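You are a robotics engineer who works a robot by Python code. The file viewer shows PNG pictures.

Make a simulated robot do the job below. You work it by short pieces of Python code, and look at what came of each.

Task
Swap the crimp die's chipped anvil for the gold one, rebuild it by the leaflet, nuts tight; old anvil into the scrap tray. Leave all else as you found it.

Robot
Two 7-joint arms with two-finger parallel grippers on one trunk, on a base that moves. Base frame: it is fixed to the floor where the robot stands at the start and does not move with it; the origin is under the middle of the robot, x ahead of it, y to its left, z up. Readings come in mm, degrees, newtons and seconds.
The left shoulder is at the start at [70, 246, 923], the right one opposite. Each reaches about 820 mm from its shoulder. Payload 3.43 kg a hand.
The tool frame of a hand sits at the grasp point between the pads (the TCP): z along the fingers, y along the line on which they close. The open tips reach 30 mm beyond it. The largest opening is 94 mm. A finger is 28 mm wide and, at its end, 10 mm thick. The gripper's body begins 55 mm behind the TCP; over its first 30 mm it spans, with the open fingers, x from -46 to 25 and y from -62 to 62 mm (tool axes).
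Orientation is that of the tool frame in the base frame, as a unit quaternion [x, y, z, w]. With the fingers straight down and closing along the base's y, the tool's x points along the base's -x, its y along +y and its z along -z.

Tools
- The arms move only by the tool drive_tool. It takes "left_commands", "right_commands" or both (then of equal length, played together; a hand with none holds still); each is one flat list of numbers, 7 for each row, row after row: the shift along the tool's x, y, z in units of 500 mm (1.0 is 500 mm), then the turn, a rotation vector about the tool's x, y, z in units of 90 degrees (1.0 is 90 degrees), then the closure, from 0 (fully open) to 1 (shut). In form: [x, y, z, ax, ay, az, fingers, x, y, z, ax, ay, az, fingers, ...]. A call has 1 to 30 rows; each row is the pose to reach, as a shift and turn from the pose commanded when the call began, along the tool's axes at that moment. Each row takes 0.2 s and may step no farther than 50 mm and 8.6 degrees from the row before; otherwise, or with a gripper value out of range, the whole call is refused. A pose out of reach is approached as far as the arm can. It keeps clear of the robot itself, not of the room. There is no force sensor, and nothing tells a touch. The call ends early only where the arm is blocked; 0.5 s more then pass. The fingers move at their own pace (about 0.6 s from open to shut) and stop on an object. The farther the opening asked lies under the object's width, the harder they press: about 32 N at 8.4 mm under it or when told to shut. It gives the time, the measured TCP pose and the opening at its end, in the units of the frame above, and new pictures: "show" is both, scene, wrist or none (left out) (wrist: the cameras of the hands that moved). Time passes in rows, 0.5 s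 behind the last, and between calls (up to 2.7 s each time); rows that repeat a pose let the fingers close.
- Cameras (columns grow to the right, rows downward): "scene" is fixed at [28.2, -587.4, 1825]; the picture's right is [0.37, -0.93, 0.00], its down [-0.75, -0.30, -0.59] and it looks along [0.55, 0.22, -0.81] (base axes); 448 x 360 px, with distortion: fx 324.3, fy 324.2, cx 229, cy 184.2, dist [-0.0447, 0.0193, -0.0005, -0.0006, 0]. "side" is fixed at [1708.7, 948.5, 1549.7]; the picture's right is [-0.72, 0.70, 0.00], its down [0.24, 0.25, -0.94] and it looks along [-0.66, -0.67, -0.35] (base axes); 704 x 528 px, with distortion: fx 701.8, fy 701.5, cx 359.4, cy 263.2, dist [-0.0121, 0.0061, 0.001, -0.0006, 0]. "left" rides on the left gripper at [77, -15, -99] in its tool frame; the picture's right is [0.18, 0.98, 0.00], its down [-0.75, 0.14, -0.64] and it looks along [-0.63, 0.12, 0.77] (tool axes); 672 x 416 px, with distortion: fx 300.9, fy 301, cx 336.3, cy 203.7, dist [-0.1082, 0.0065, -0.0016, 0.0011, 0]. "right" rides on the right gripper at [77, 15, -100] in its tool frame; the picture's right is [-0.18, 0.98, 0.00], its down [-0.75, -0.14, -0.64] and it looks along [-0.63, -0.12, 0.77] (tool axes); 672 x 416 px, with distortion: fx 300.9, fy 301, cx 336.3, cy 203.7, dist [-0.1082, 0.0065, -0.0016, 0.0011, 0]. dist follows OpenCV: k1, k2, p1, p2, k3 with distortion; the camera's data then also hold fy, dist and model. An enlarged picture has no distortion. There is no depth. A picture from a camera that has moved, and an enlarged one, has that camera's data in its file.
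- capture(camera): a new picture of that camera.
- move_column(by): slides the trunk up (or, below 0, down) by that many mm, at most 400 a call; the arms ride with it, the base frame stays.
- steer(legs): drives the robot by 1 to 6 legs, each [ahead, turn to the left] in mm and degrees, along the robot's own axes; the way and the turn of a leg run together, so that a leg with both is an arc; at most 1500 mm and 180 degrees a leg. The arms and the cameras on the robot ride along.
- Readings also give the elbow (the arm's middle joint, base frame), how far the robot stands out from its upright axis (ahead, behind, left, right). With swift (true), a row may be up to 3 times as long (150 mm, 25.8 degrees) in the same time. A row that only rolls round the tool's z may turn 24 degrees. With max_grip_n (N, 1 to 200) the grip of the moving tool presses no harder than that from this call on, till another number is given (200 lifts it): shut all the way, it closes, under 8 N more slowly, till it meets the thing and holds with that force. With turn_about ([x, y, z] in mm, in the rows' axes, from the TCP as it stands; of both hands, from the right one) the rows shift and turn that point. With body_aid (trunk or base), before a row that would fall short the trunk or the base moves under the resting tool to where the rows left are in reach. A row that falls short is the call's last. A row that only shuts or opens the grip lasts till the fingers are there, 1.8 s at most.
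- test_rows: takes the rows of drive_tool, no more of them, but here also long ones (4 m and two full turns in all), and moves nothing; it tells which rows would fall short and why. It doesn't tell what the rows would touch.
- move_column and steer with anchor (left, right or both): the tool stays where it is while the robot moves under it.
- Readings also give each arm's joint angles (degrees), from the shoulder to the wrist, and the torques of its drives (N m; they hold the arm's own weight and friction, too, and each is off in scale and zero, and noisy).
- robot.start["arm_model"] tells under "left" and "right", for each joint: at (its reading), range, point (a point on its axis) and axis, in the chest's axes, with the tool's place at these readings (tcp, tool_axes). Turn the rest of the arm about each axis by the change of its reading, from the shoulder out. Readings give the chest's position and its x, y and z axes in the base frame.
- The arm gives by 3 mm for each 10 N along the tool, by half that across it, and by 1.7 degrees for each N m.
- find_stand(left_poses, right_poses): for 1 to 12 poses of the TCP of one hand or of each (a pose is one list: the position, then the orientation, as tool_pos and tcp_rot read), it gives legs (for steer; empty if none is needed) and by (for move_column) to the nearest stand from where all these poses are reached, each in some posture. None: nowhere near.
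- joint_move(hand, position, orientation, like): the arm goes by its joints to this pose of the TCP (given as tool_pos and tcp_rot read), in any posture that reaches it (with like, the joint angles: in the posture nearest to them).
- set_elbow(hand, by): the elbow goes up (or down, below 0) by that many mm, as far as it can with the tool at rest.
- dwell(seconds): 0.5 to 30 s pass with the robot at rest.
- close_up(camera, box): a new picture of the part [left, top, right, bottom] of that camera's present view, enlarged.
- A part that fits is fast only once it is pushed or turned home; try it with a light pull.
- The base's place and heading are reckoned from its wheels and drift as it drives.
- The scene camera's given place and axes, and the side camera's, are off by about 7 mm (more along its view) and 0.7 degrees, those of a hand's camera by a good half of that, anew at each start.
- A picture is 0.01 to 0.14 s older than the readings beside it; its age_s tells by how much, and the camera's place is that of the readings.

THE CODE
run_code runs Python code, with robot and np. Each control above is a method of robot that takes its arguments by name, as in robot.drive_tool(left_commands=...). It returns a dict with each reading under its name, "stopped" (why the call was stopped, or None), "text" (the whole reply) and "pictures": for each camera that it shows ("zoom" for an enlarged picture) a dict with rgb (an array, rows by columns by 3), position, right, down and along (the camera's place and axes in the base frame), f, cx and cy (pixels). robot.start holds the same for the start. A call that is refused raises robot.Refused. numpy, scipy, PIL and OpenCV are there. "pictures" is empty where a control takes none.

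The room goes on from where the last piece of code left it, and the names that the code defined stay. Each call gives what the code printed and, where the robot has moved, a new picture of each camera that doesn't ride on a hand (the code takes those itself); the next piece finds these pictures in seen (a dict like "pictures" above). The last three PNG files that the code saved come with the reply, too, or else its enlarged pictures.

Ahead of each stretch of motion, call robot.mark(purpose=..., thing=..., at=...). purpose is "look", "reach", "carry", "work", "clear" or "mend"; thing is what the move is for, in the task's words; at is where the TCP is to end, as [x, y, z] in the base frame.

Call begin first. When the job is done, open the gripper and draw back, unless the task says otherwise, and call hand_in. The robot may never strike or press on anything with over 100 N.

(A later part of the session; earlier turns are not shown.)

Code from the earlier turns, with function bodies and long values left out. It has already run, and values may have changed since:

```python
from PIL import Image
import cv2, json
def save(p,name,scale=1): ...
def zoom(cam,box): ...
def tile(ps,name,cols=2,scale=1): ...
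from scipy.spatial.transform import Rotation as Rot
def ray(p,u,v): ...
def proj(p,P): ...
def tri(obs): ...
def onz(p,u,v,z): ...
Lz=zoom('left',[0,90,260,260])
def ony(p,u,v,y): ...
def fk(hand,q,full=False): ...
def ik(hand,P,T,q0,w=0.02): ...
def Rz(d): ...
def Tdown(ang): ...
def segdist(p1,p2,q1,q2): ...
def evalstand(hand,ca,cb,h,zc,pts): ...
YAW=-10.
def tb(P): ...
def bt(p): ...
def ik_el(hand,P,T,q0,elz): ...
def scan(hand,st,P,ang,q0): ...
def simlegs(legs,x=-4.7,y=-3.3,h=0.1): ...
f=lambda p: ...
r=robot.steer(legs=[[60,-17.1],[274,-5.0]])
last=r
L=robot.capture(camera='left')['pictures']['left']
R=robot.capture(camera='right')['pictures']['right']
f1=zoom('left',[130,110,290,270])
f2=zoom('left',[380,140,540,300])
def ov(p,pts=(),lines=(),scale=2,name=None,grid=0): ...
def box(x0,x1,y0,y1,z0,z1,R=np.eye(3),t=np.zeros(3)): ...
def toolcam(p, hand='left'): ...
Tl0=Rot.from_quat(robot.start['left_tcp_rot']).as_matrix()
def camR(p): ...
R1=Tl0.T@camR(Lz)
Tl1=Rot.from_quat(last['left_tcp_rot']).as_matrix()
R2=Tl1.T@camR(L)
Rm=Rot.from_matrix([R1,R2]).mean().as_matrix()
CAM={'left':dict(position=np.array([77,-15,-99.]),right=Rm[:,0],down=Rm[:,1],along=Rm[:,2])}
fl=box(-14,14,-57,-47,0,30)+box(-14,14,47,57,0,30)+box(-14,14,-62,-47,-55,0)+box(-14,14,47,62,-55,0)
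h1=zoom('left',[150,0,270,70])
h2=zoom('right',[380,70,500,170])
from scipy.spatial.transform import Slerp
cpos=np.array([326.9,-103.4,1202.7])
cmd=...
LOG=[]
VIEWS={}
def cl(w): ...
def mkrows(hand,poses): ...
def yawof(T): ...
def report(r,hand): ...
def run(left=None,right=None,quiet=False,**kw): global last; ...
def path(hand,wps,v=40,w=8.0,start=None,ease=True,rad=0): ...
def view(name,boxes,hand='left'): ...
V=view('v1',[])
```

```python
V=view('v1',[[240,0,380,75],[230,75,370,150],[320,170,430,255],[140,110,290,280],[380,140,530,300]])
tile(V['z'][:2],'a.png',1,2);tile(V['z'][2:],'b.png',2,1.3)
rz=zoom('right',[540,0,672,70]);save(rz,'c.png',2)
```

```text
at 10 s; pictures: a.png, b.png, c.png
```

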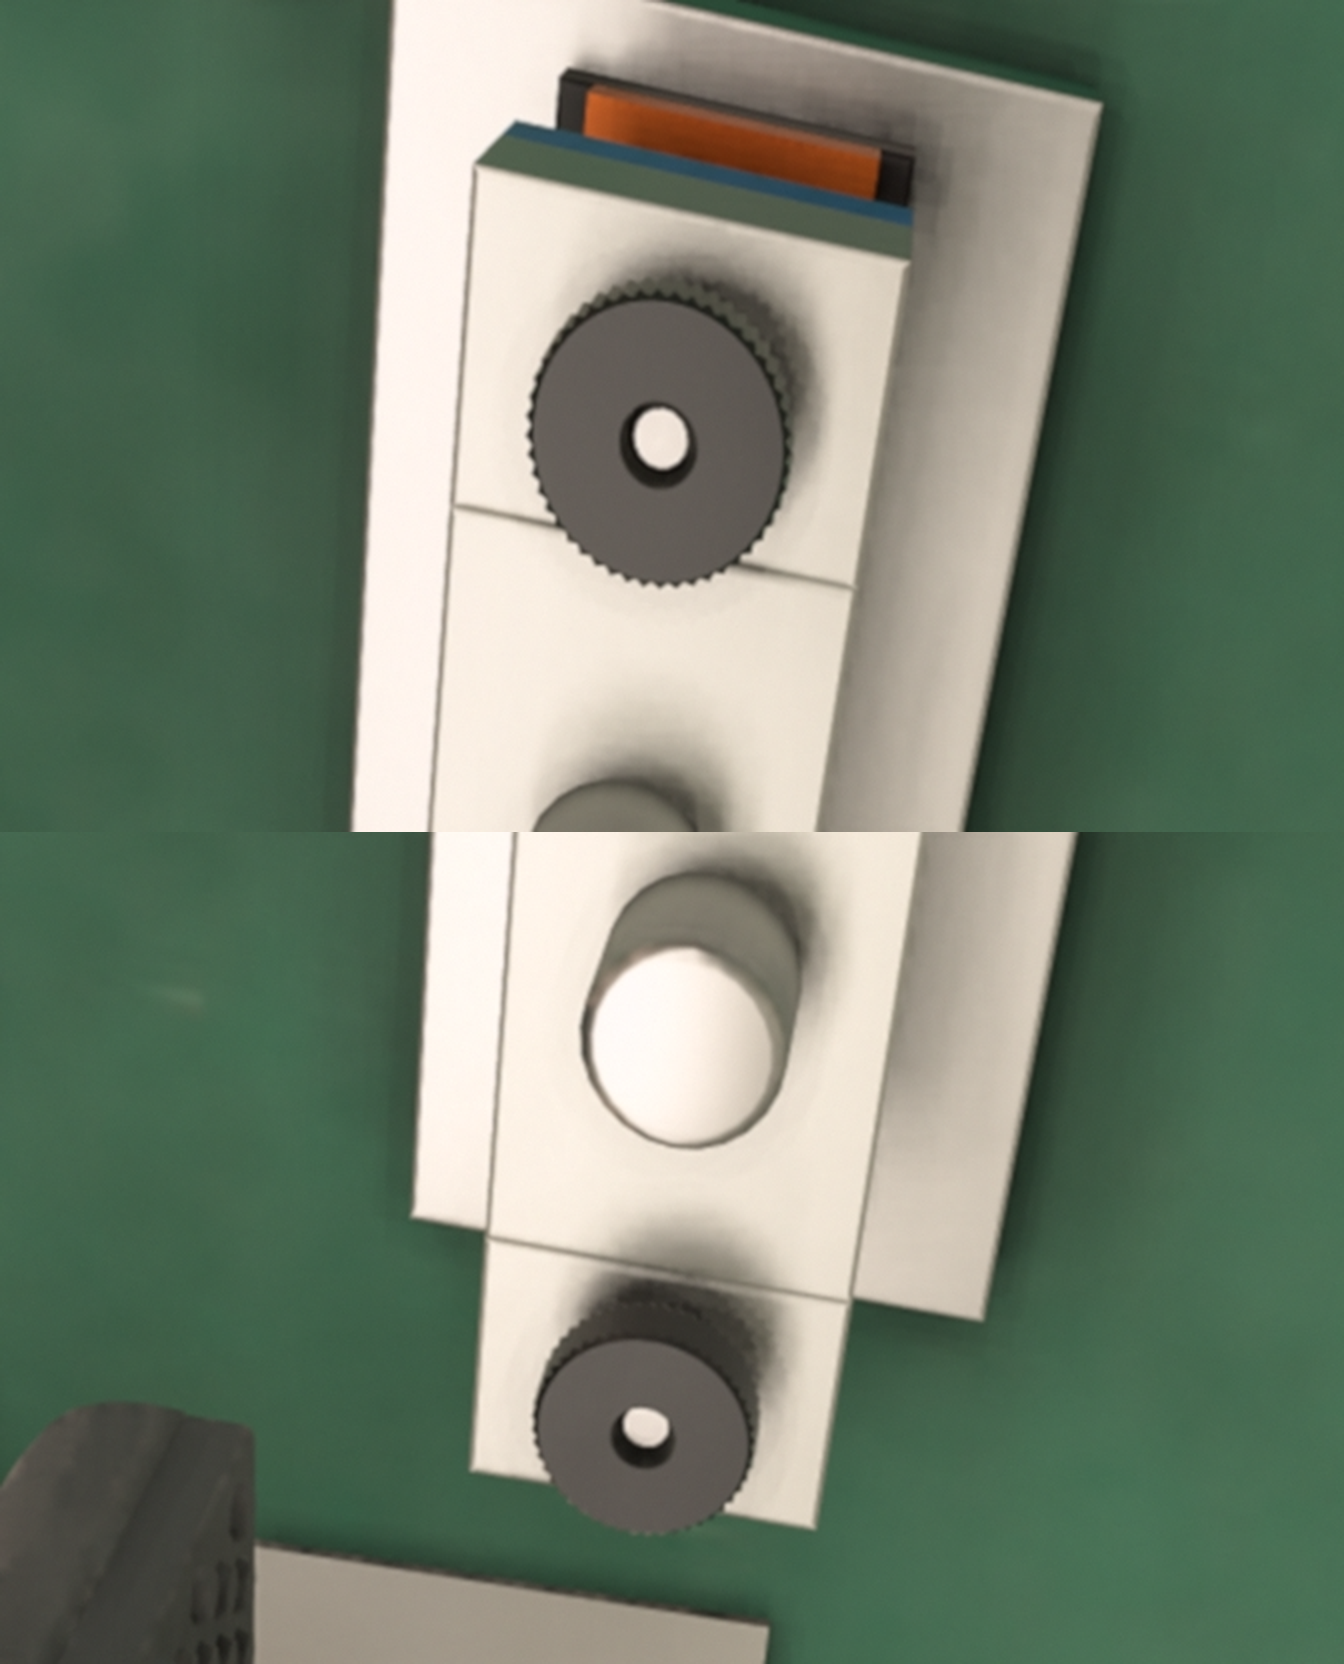

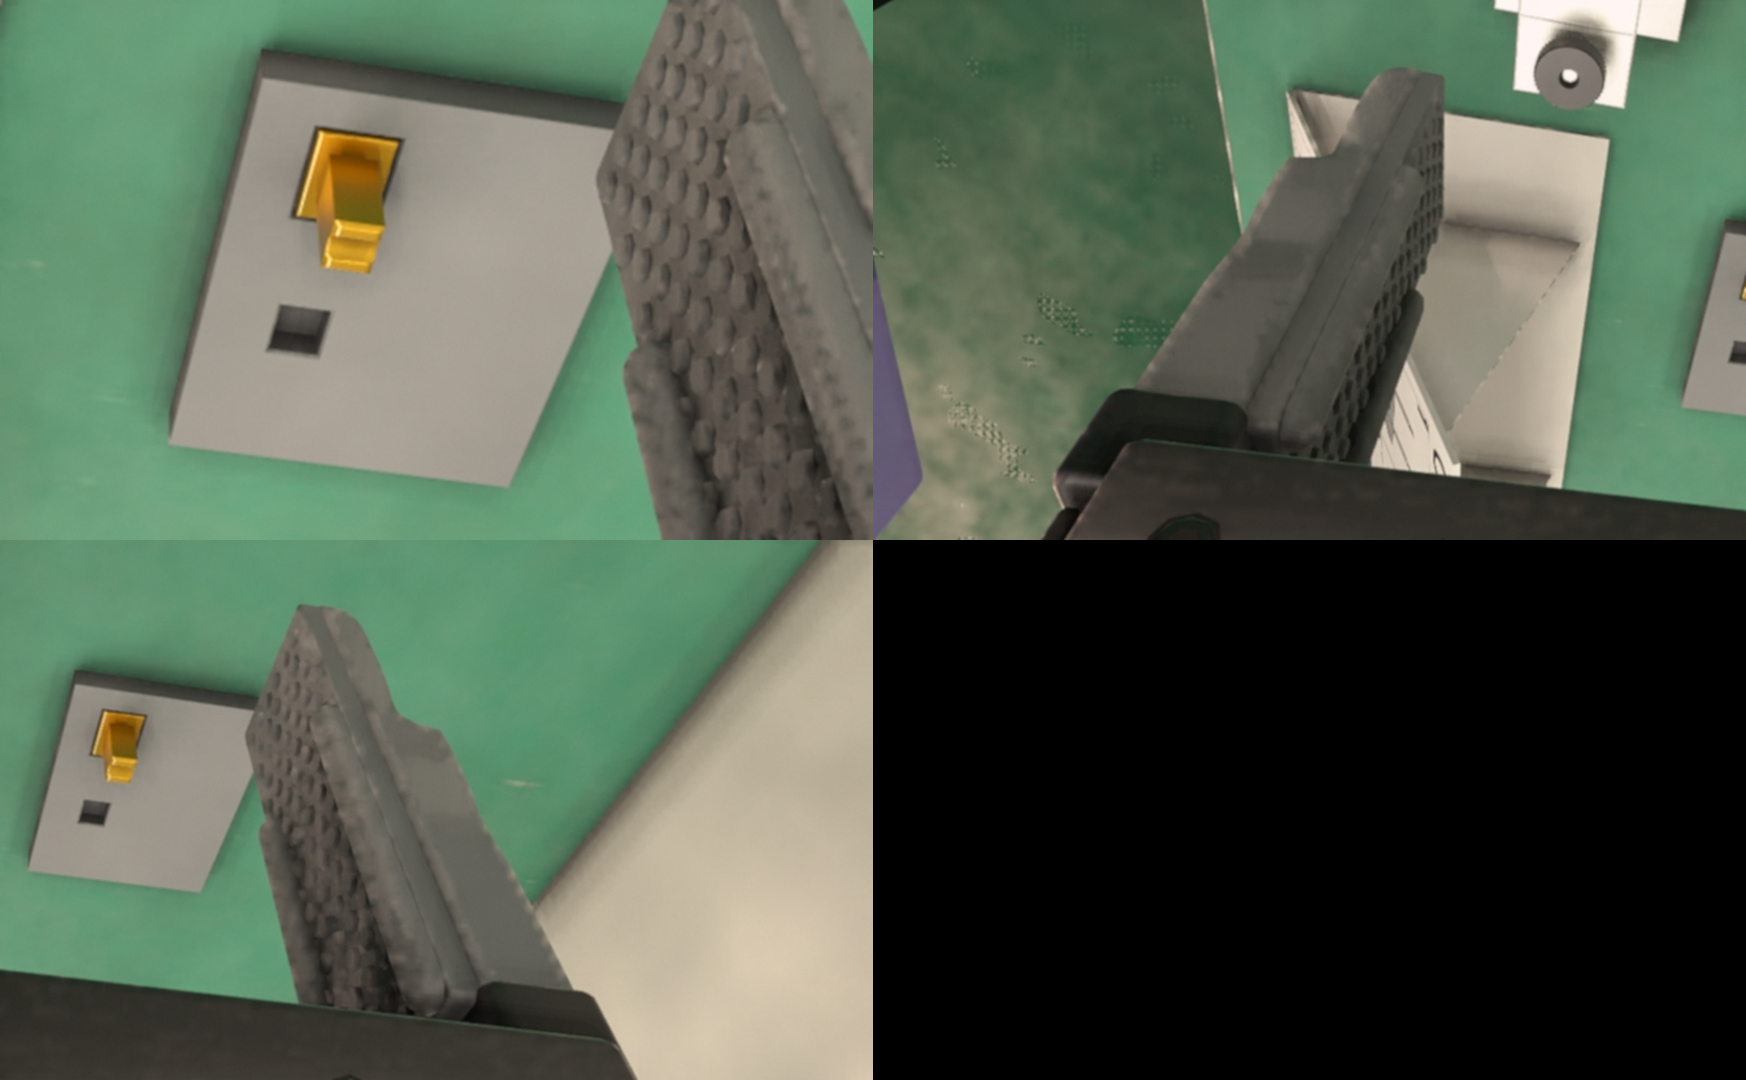

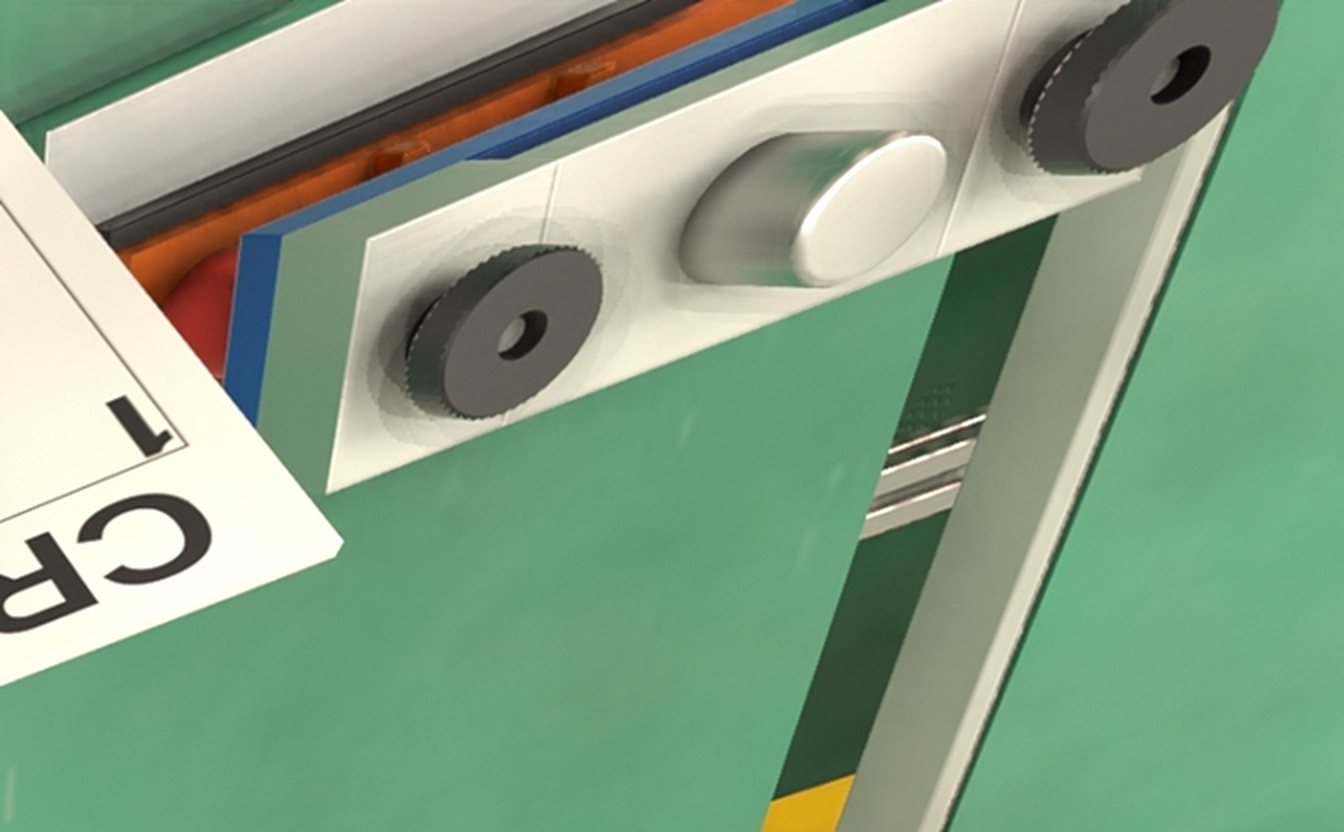

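```python
def wc(V,p):
    # picture p with the camera placed by the commanded pose and the calibrated mount
    C_=CAM[V['hand']];q=dict(p);T=V.get('Tf',V['T']);P=V.get('Pf',V['P'])
    q['position']=P+T@C_['position']
    for k in ('right','down','along'): q[k]=T@C_[k]
    return q
V=VIEWS['v1']
nL=onz(wc(V,V['z'][0]),658/2,444/2,992);nR=onz(wc(V,V['z'][1]),643/2,(1436-832)/2,992)
print(tb(nL),tb(nR),np.linalg.norm(nL-nR))
run(path('left',[(nL+np.array([5,0,118]),Tdown(10),cl(62))]))
V=view('v2',[]);save(V['full'],'a.png',2)
```

```text
[  6.32  49.26 992.  ] [  5.91 -60.96 992.  ] 110.21502448940055
left t 12.9 cmd(tb) [  11.2   50.1 1110. ] yaw 10.0 err [-1.9 -0.5  0.9] rot err [ 0.23  0.02 -0.02] w 62.4
   q [138.0, 76.2, 58.9, 132.9, -32.8, -116.3, -54.9] tau [7.09, -3.7, 7.7, -2.6, -0.11, 0.19, -0.24] elbow [-150.  344. 1263.] chest z 1204.5
at 13 s; pictures: scene, side, a.png
```

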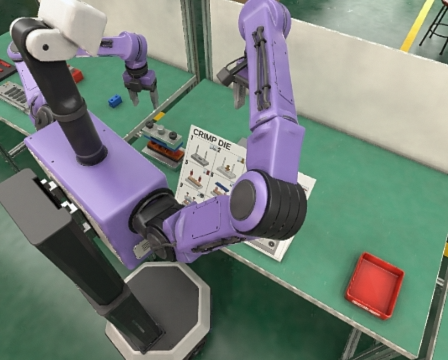

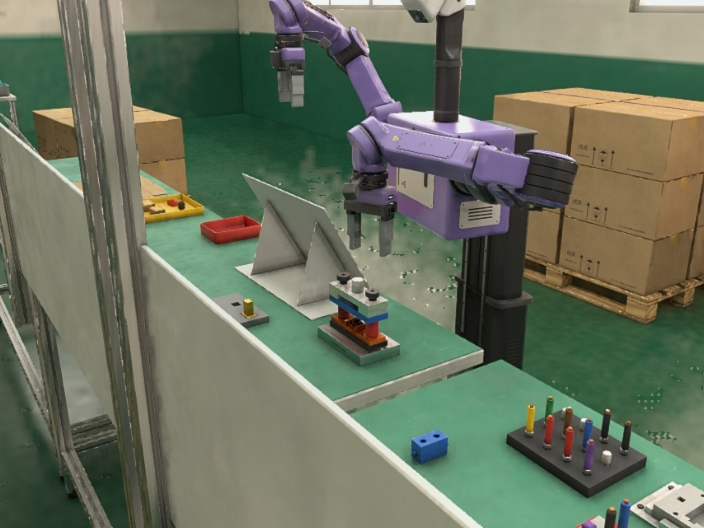

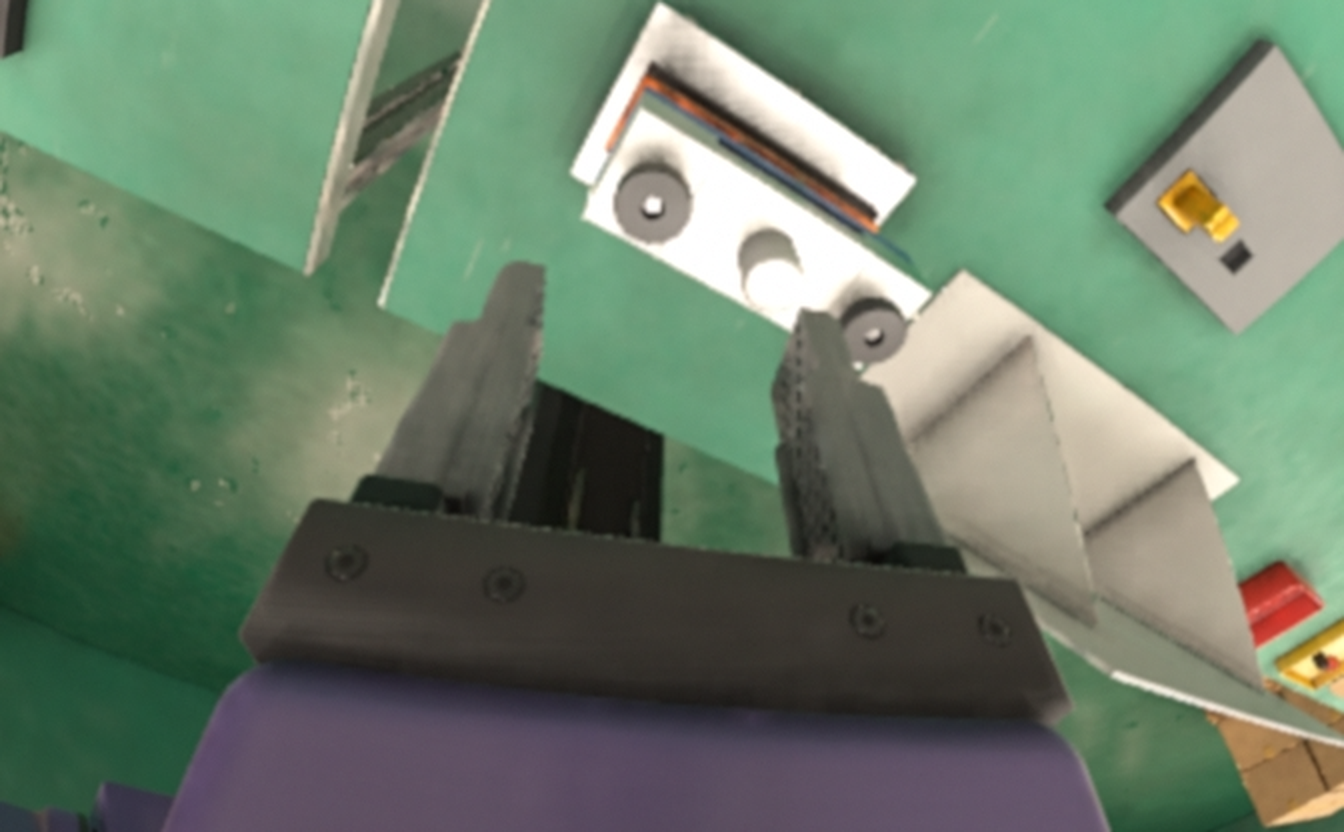

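```python
V=view('v2',[[270,0,400,130],[360,70,490,195],[540,10,672,175],[500,290,620,370],[200,110,440,260]])
tile(V['z'][:2],'a.png',1,2);tile(V['z'][2:],'b.png',2,1.3)
```

```text
at 13 s; pictures: a.png, b.png
```

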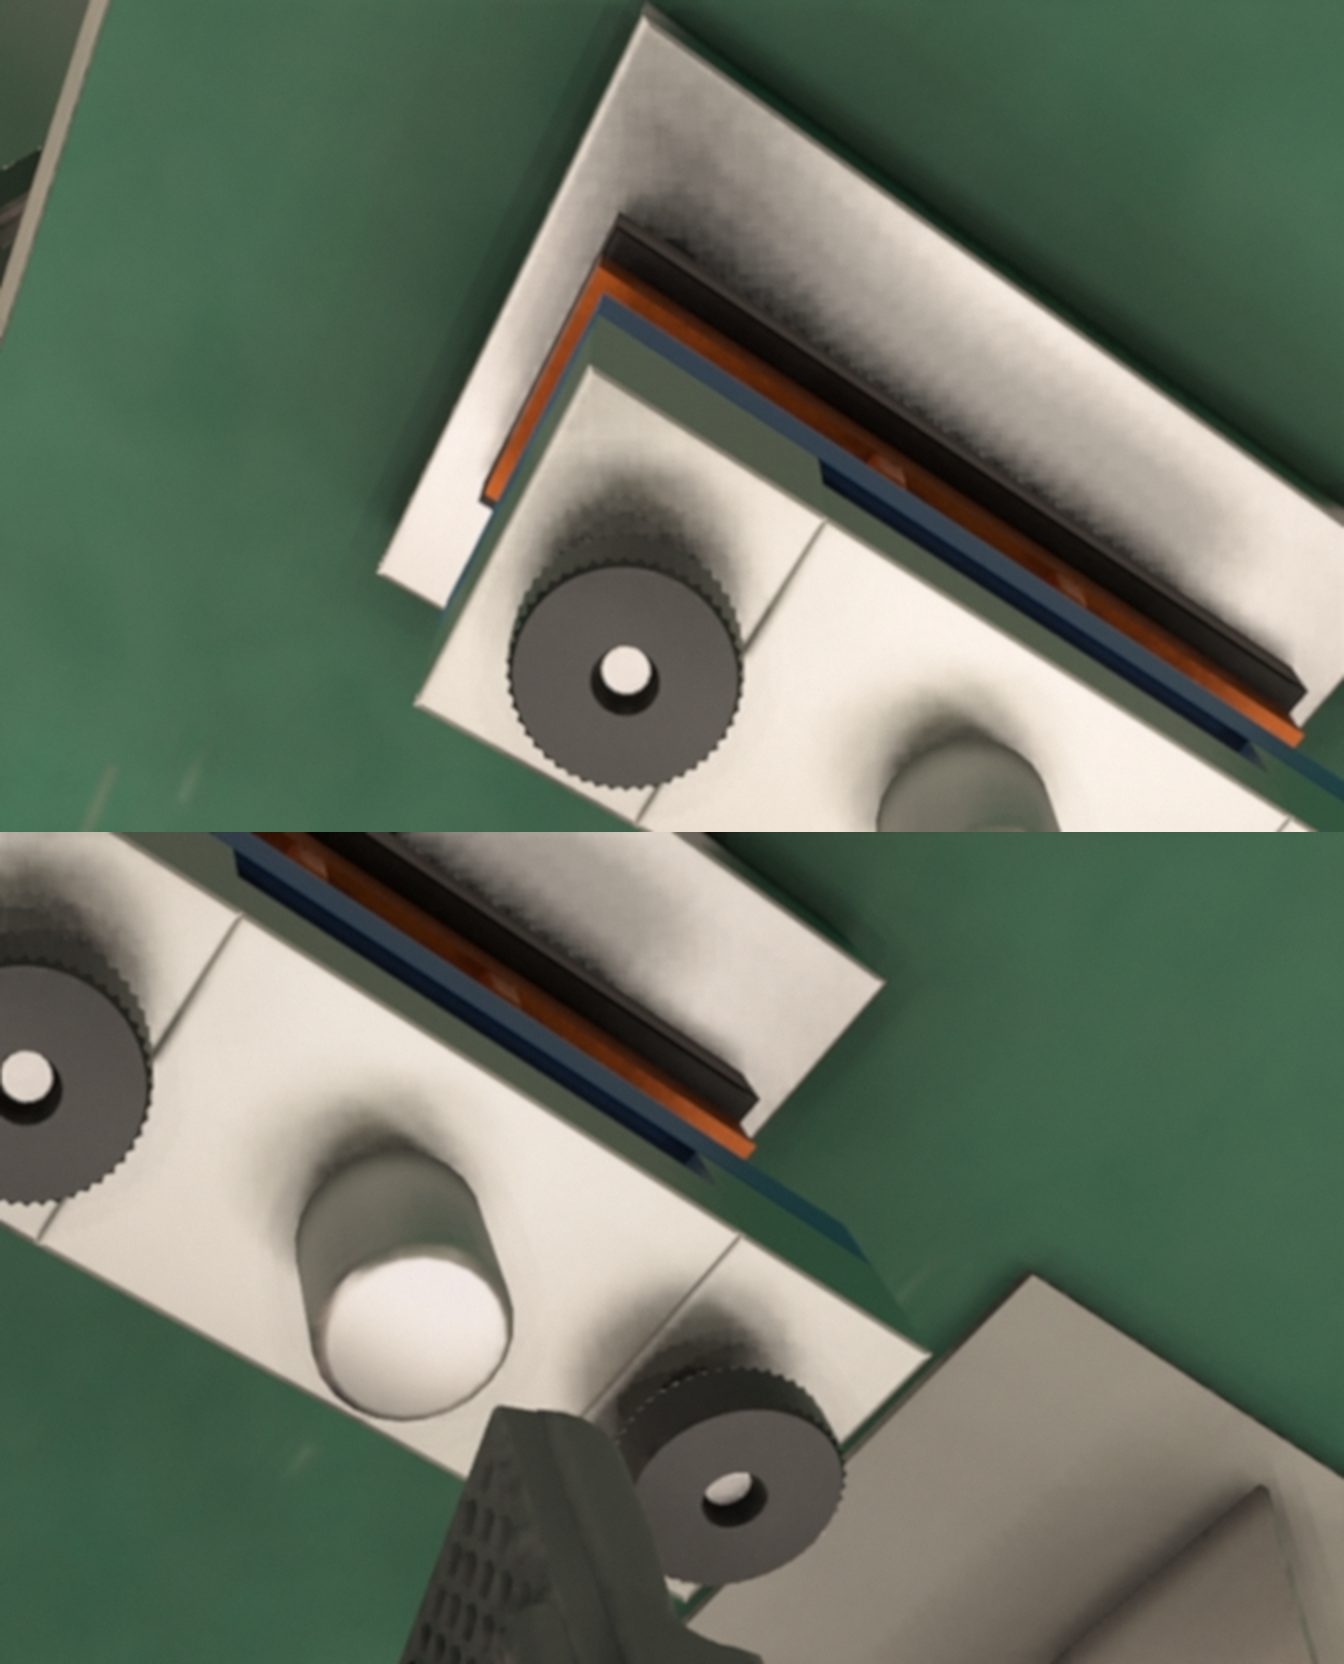

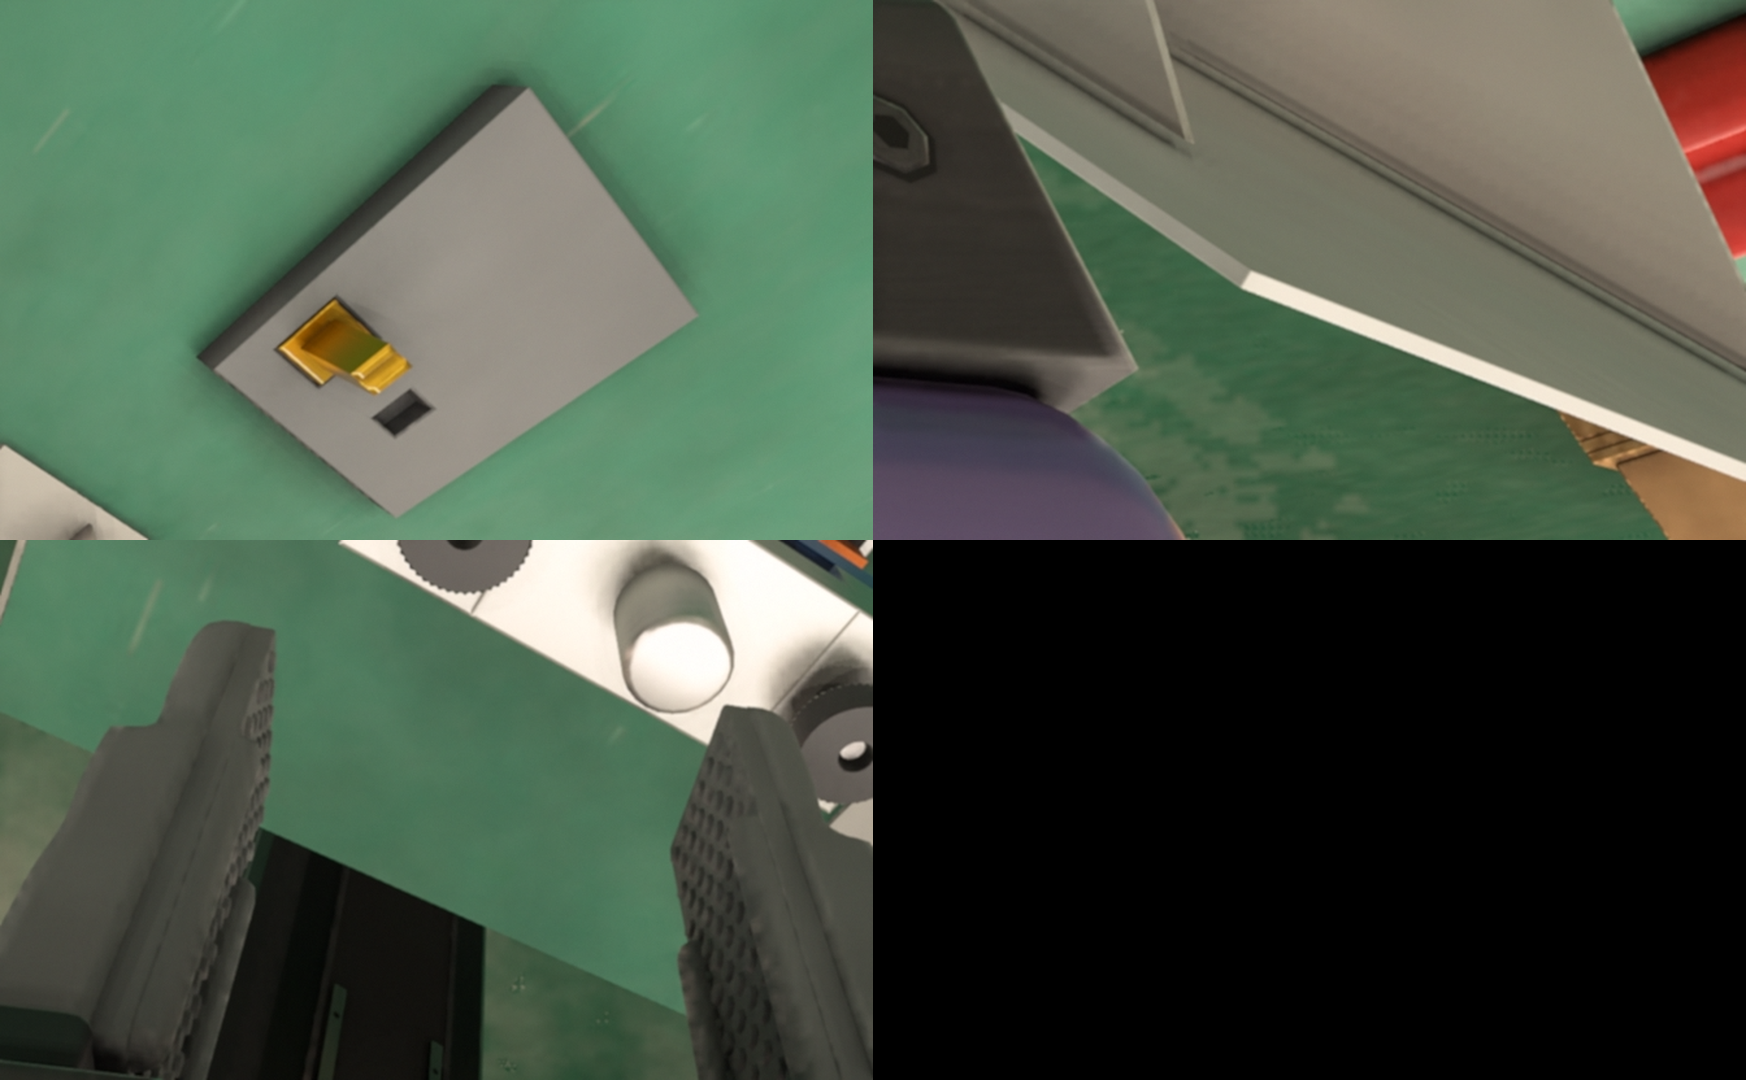

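```python
V=VIEWS['v2'];V1=VIEWS['v1']
X,e=tri([(wc(V1,V1['z'][0]),658/2,444/2),(wc(V,V['z'][0]),625/2,680/2)]);print(tb(X),e)
X2,e=tri([(wc(V1,V1['z'][1]),643/2,(1436-832)/2),(wc(V,V['z'][1]),734/2,(1498-832)/2)]);print(tb(X2),e)
run(path('left',[(np.array([X[0],X[1],1045]),Tdown(-90),cl(48))]))
V=view('v3',[]);save(V['full'],'a.png',2)
```

```text
[   7.49   54.7  1011.13] [1.7, 1.7]
[   5.47  -51.97 1004.37] [2.6, 2.6]
left t 16.4 cmd(tb) [   7.5   54.7 1045. ] yaw -90.0 err [-1.8  1.8 -0.1] rot err [ 0.08  0.08 -0.32] w 48.7
   q [119.4, 81.0, 66.0, 136.6, -47.8, -110.0, -158.1] tau [7.12, -2.63, 7.71, -1.12, -0.03, 0.12, -0.24] elbow [-152.  350. 1234.] chest z 1205.8
at 16 s; pictures: scene, side, a.png
```

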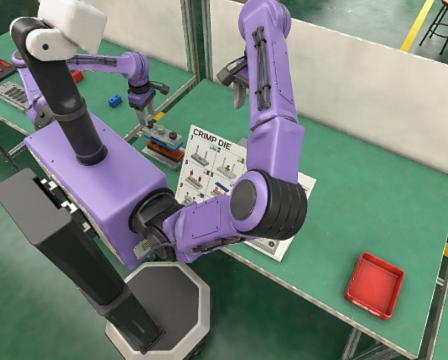

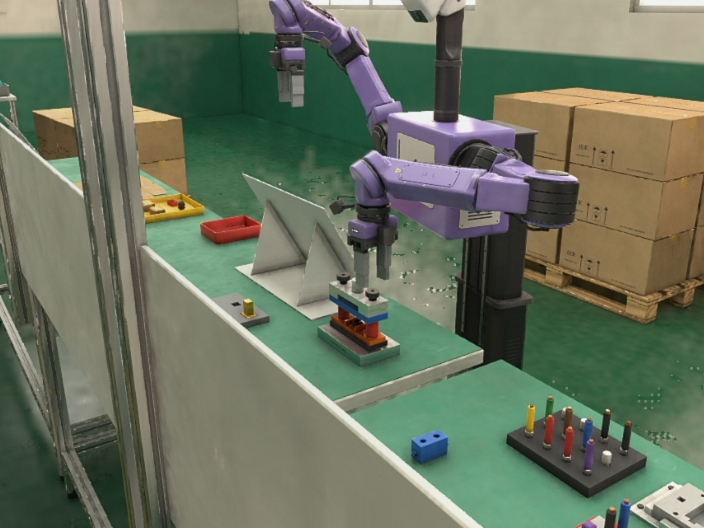

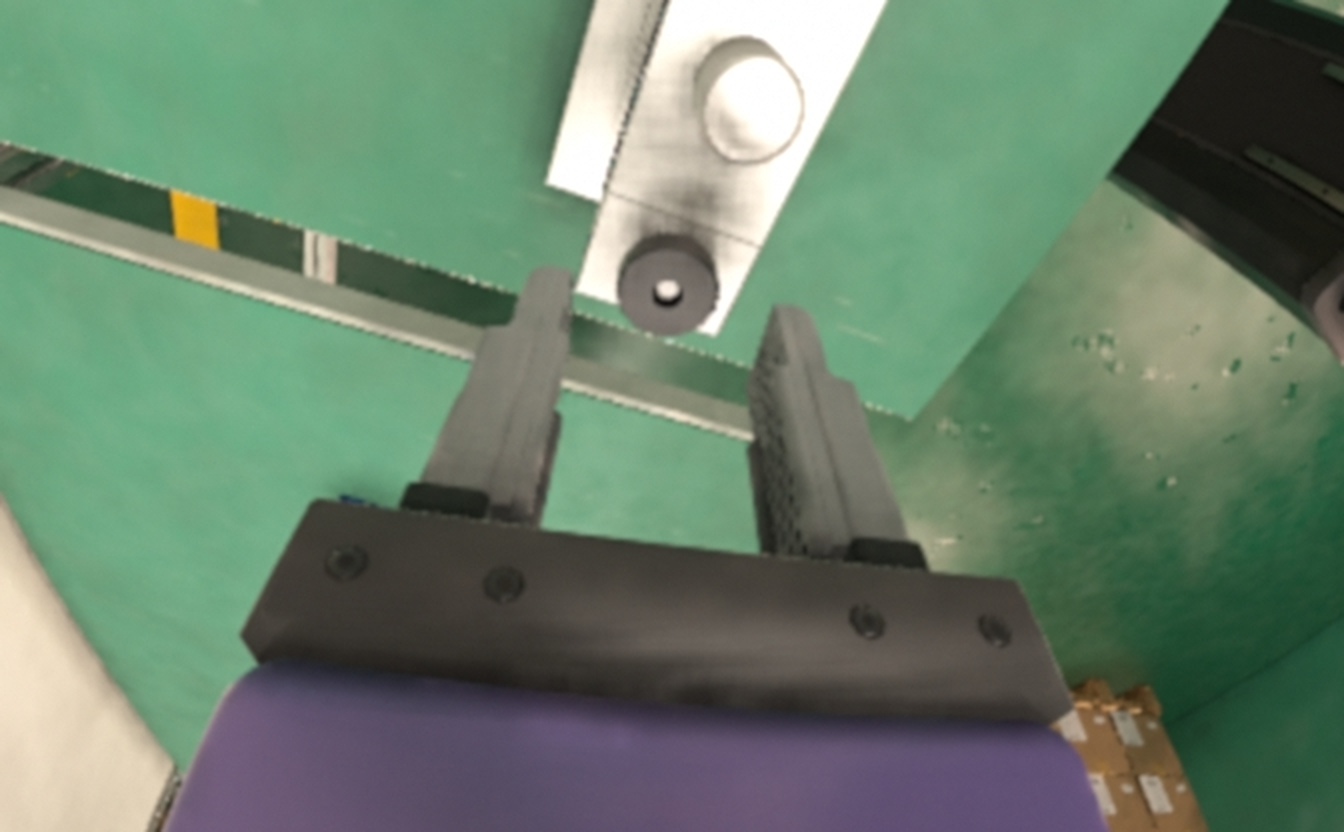

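```python
V=view('v3',[[255,75,415,190],[270,0,450,110],[240,110,440,240]])
tile(V['z'][:2],'a.png',1,2);save(V['z'][2],'b.png',2)
s3=zoom('side',[310,225,430,315]);save(s3,'c.png',2)
```

```text
at 16 s; pictures: a.png, b.png, c.png
```

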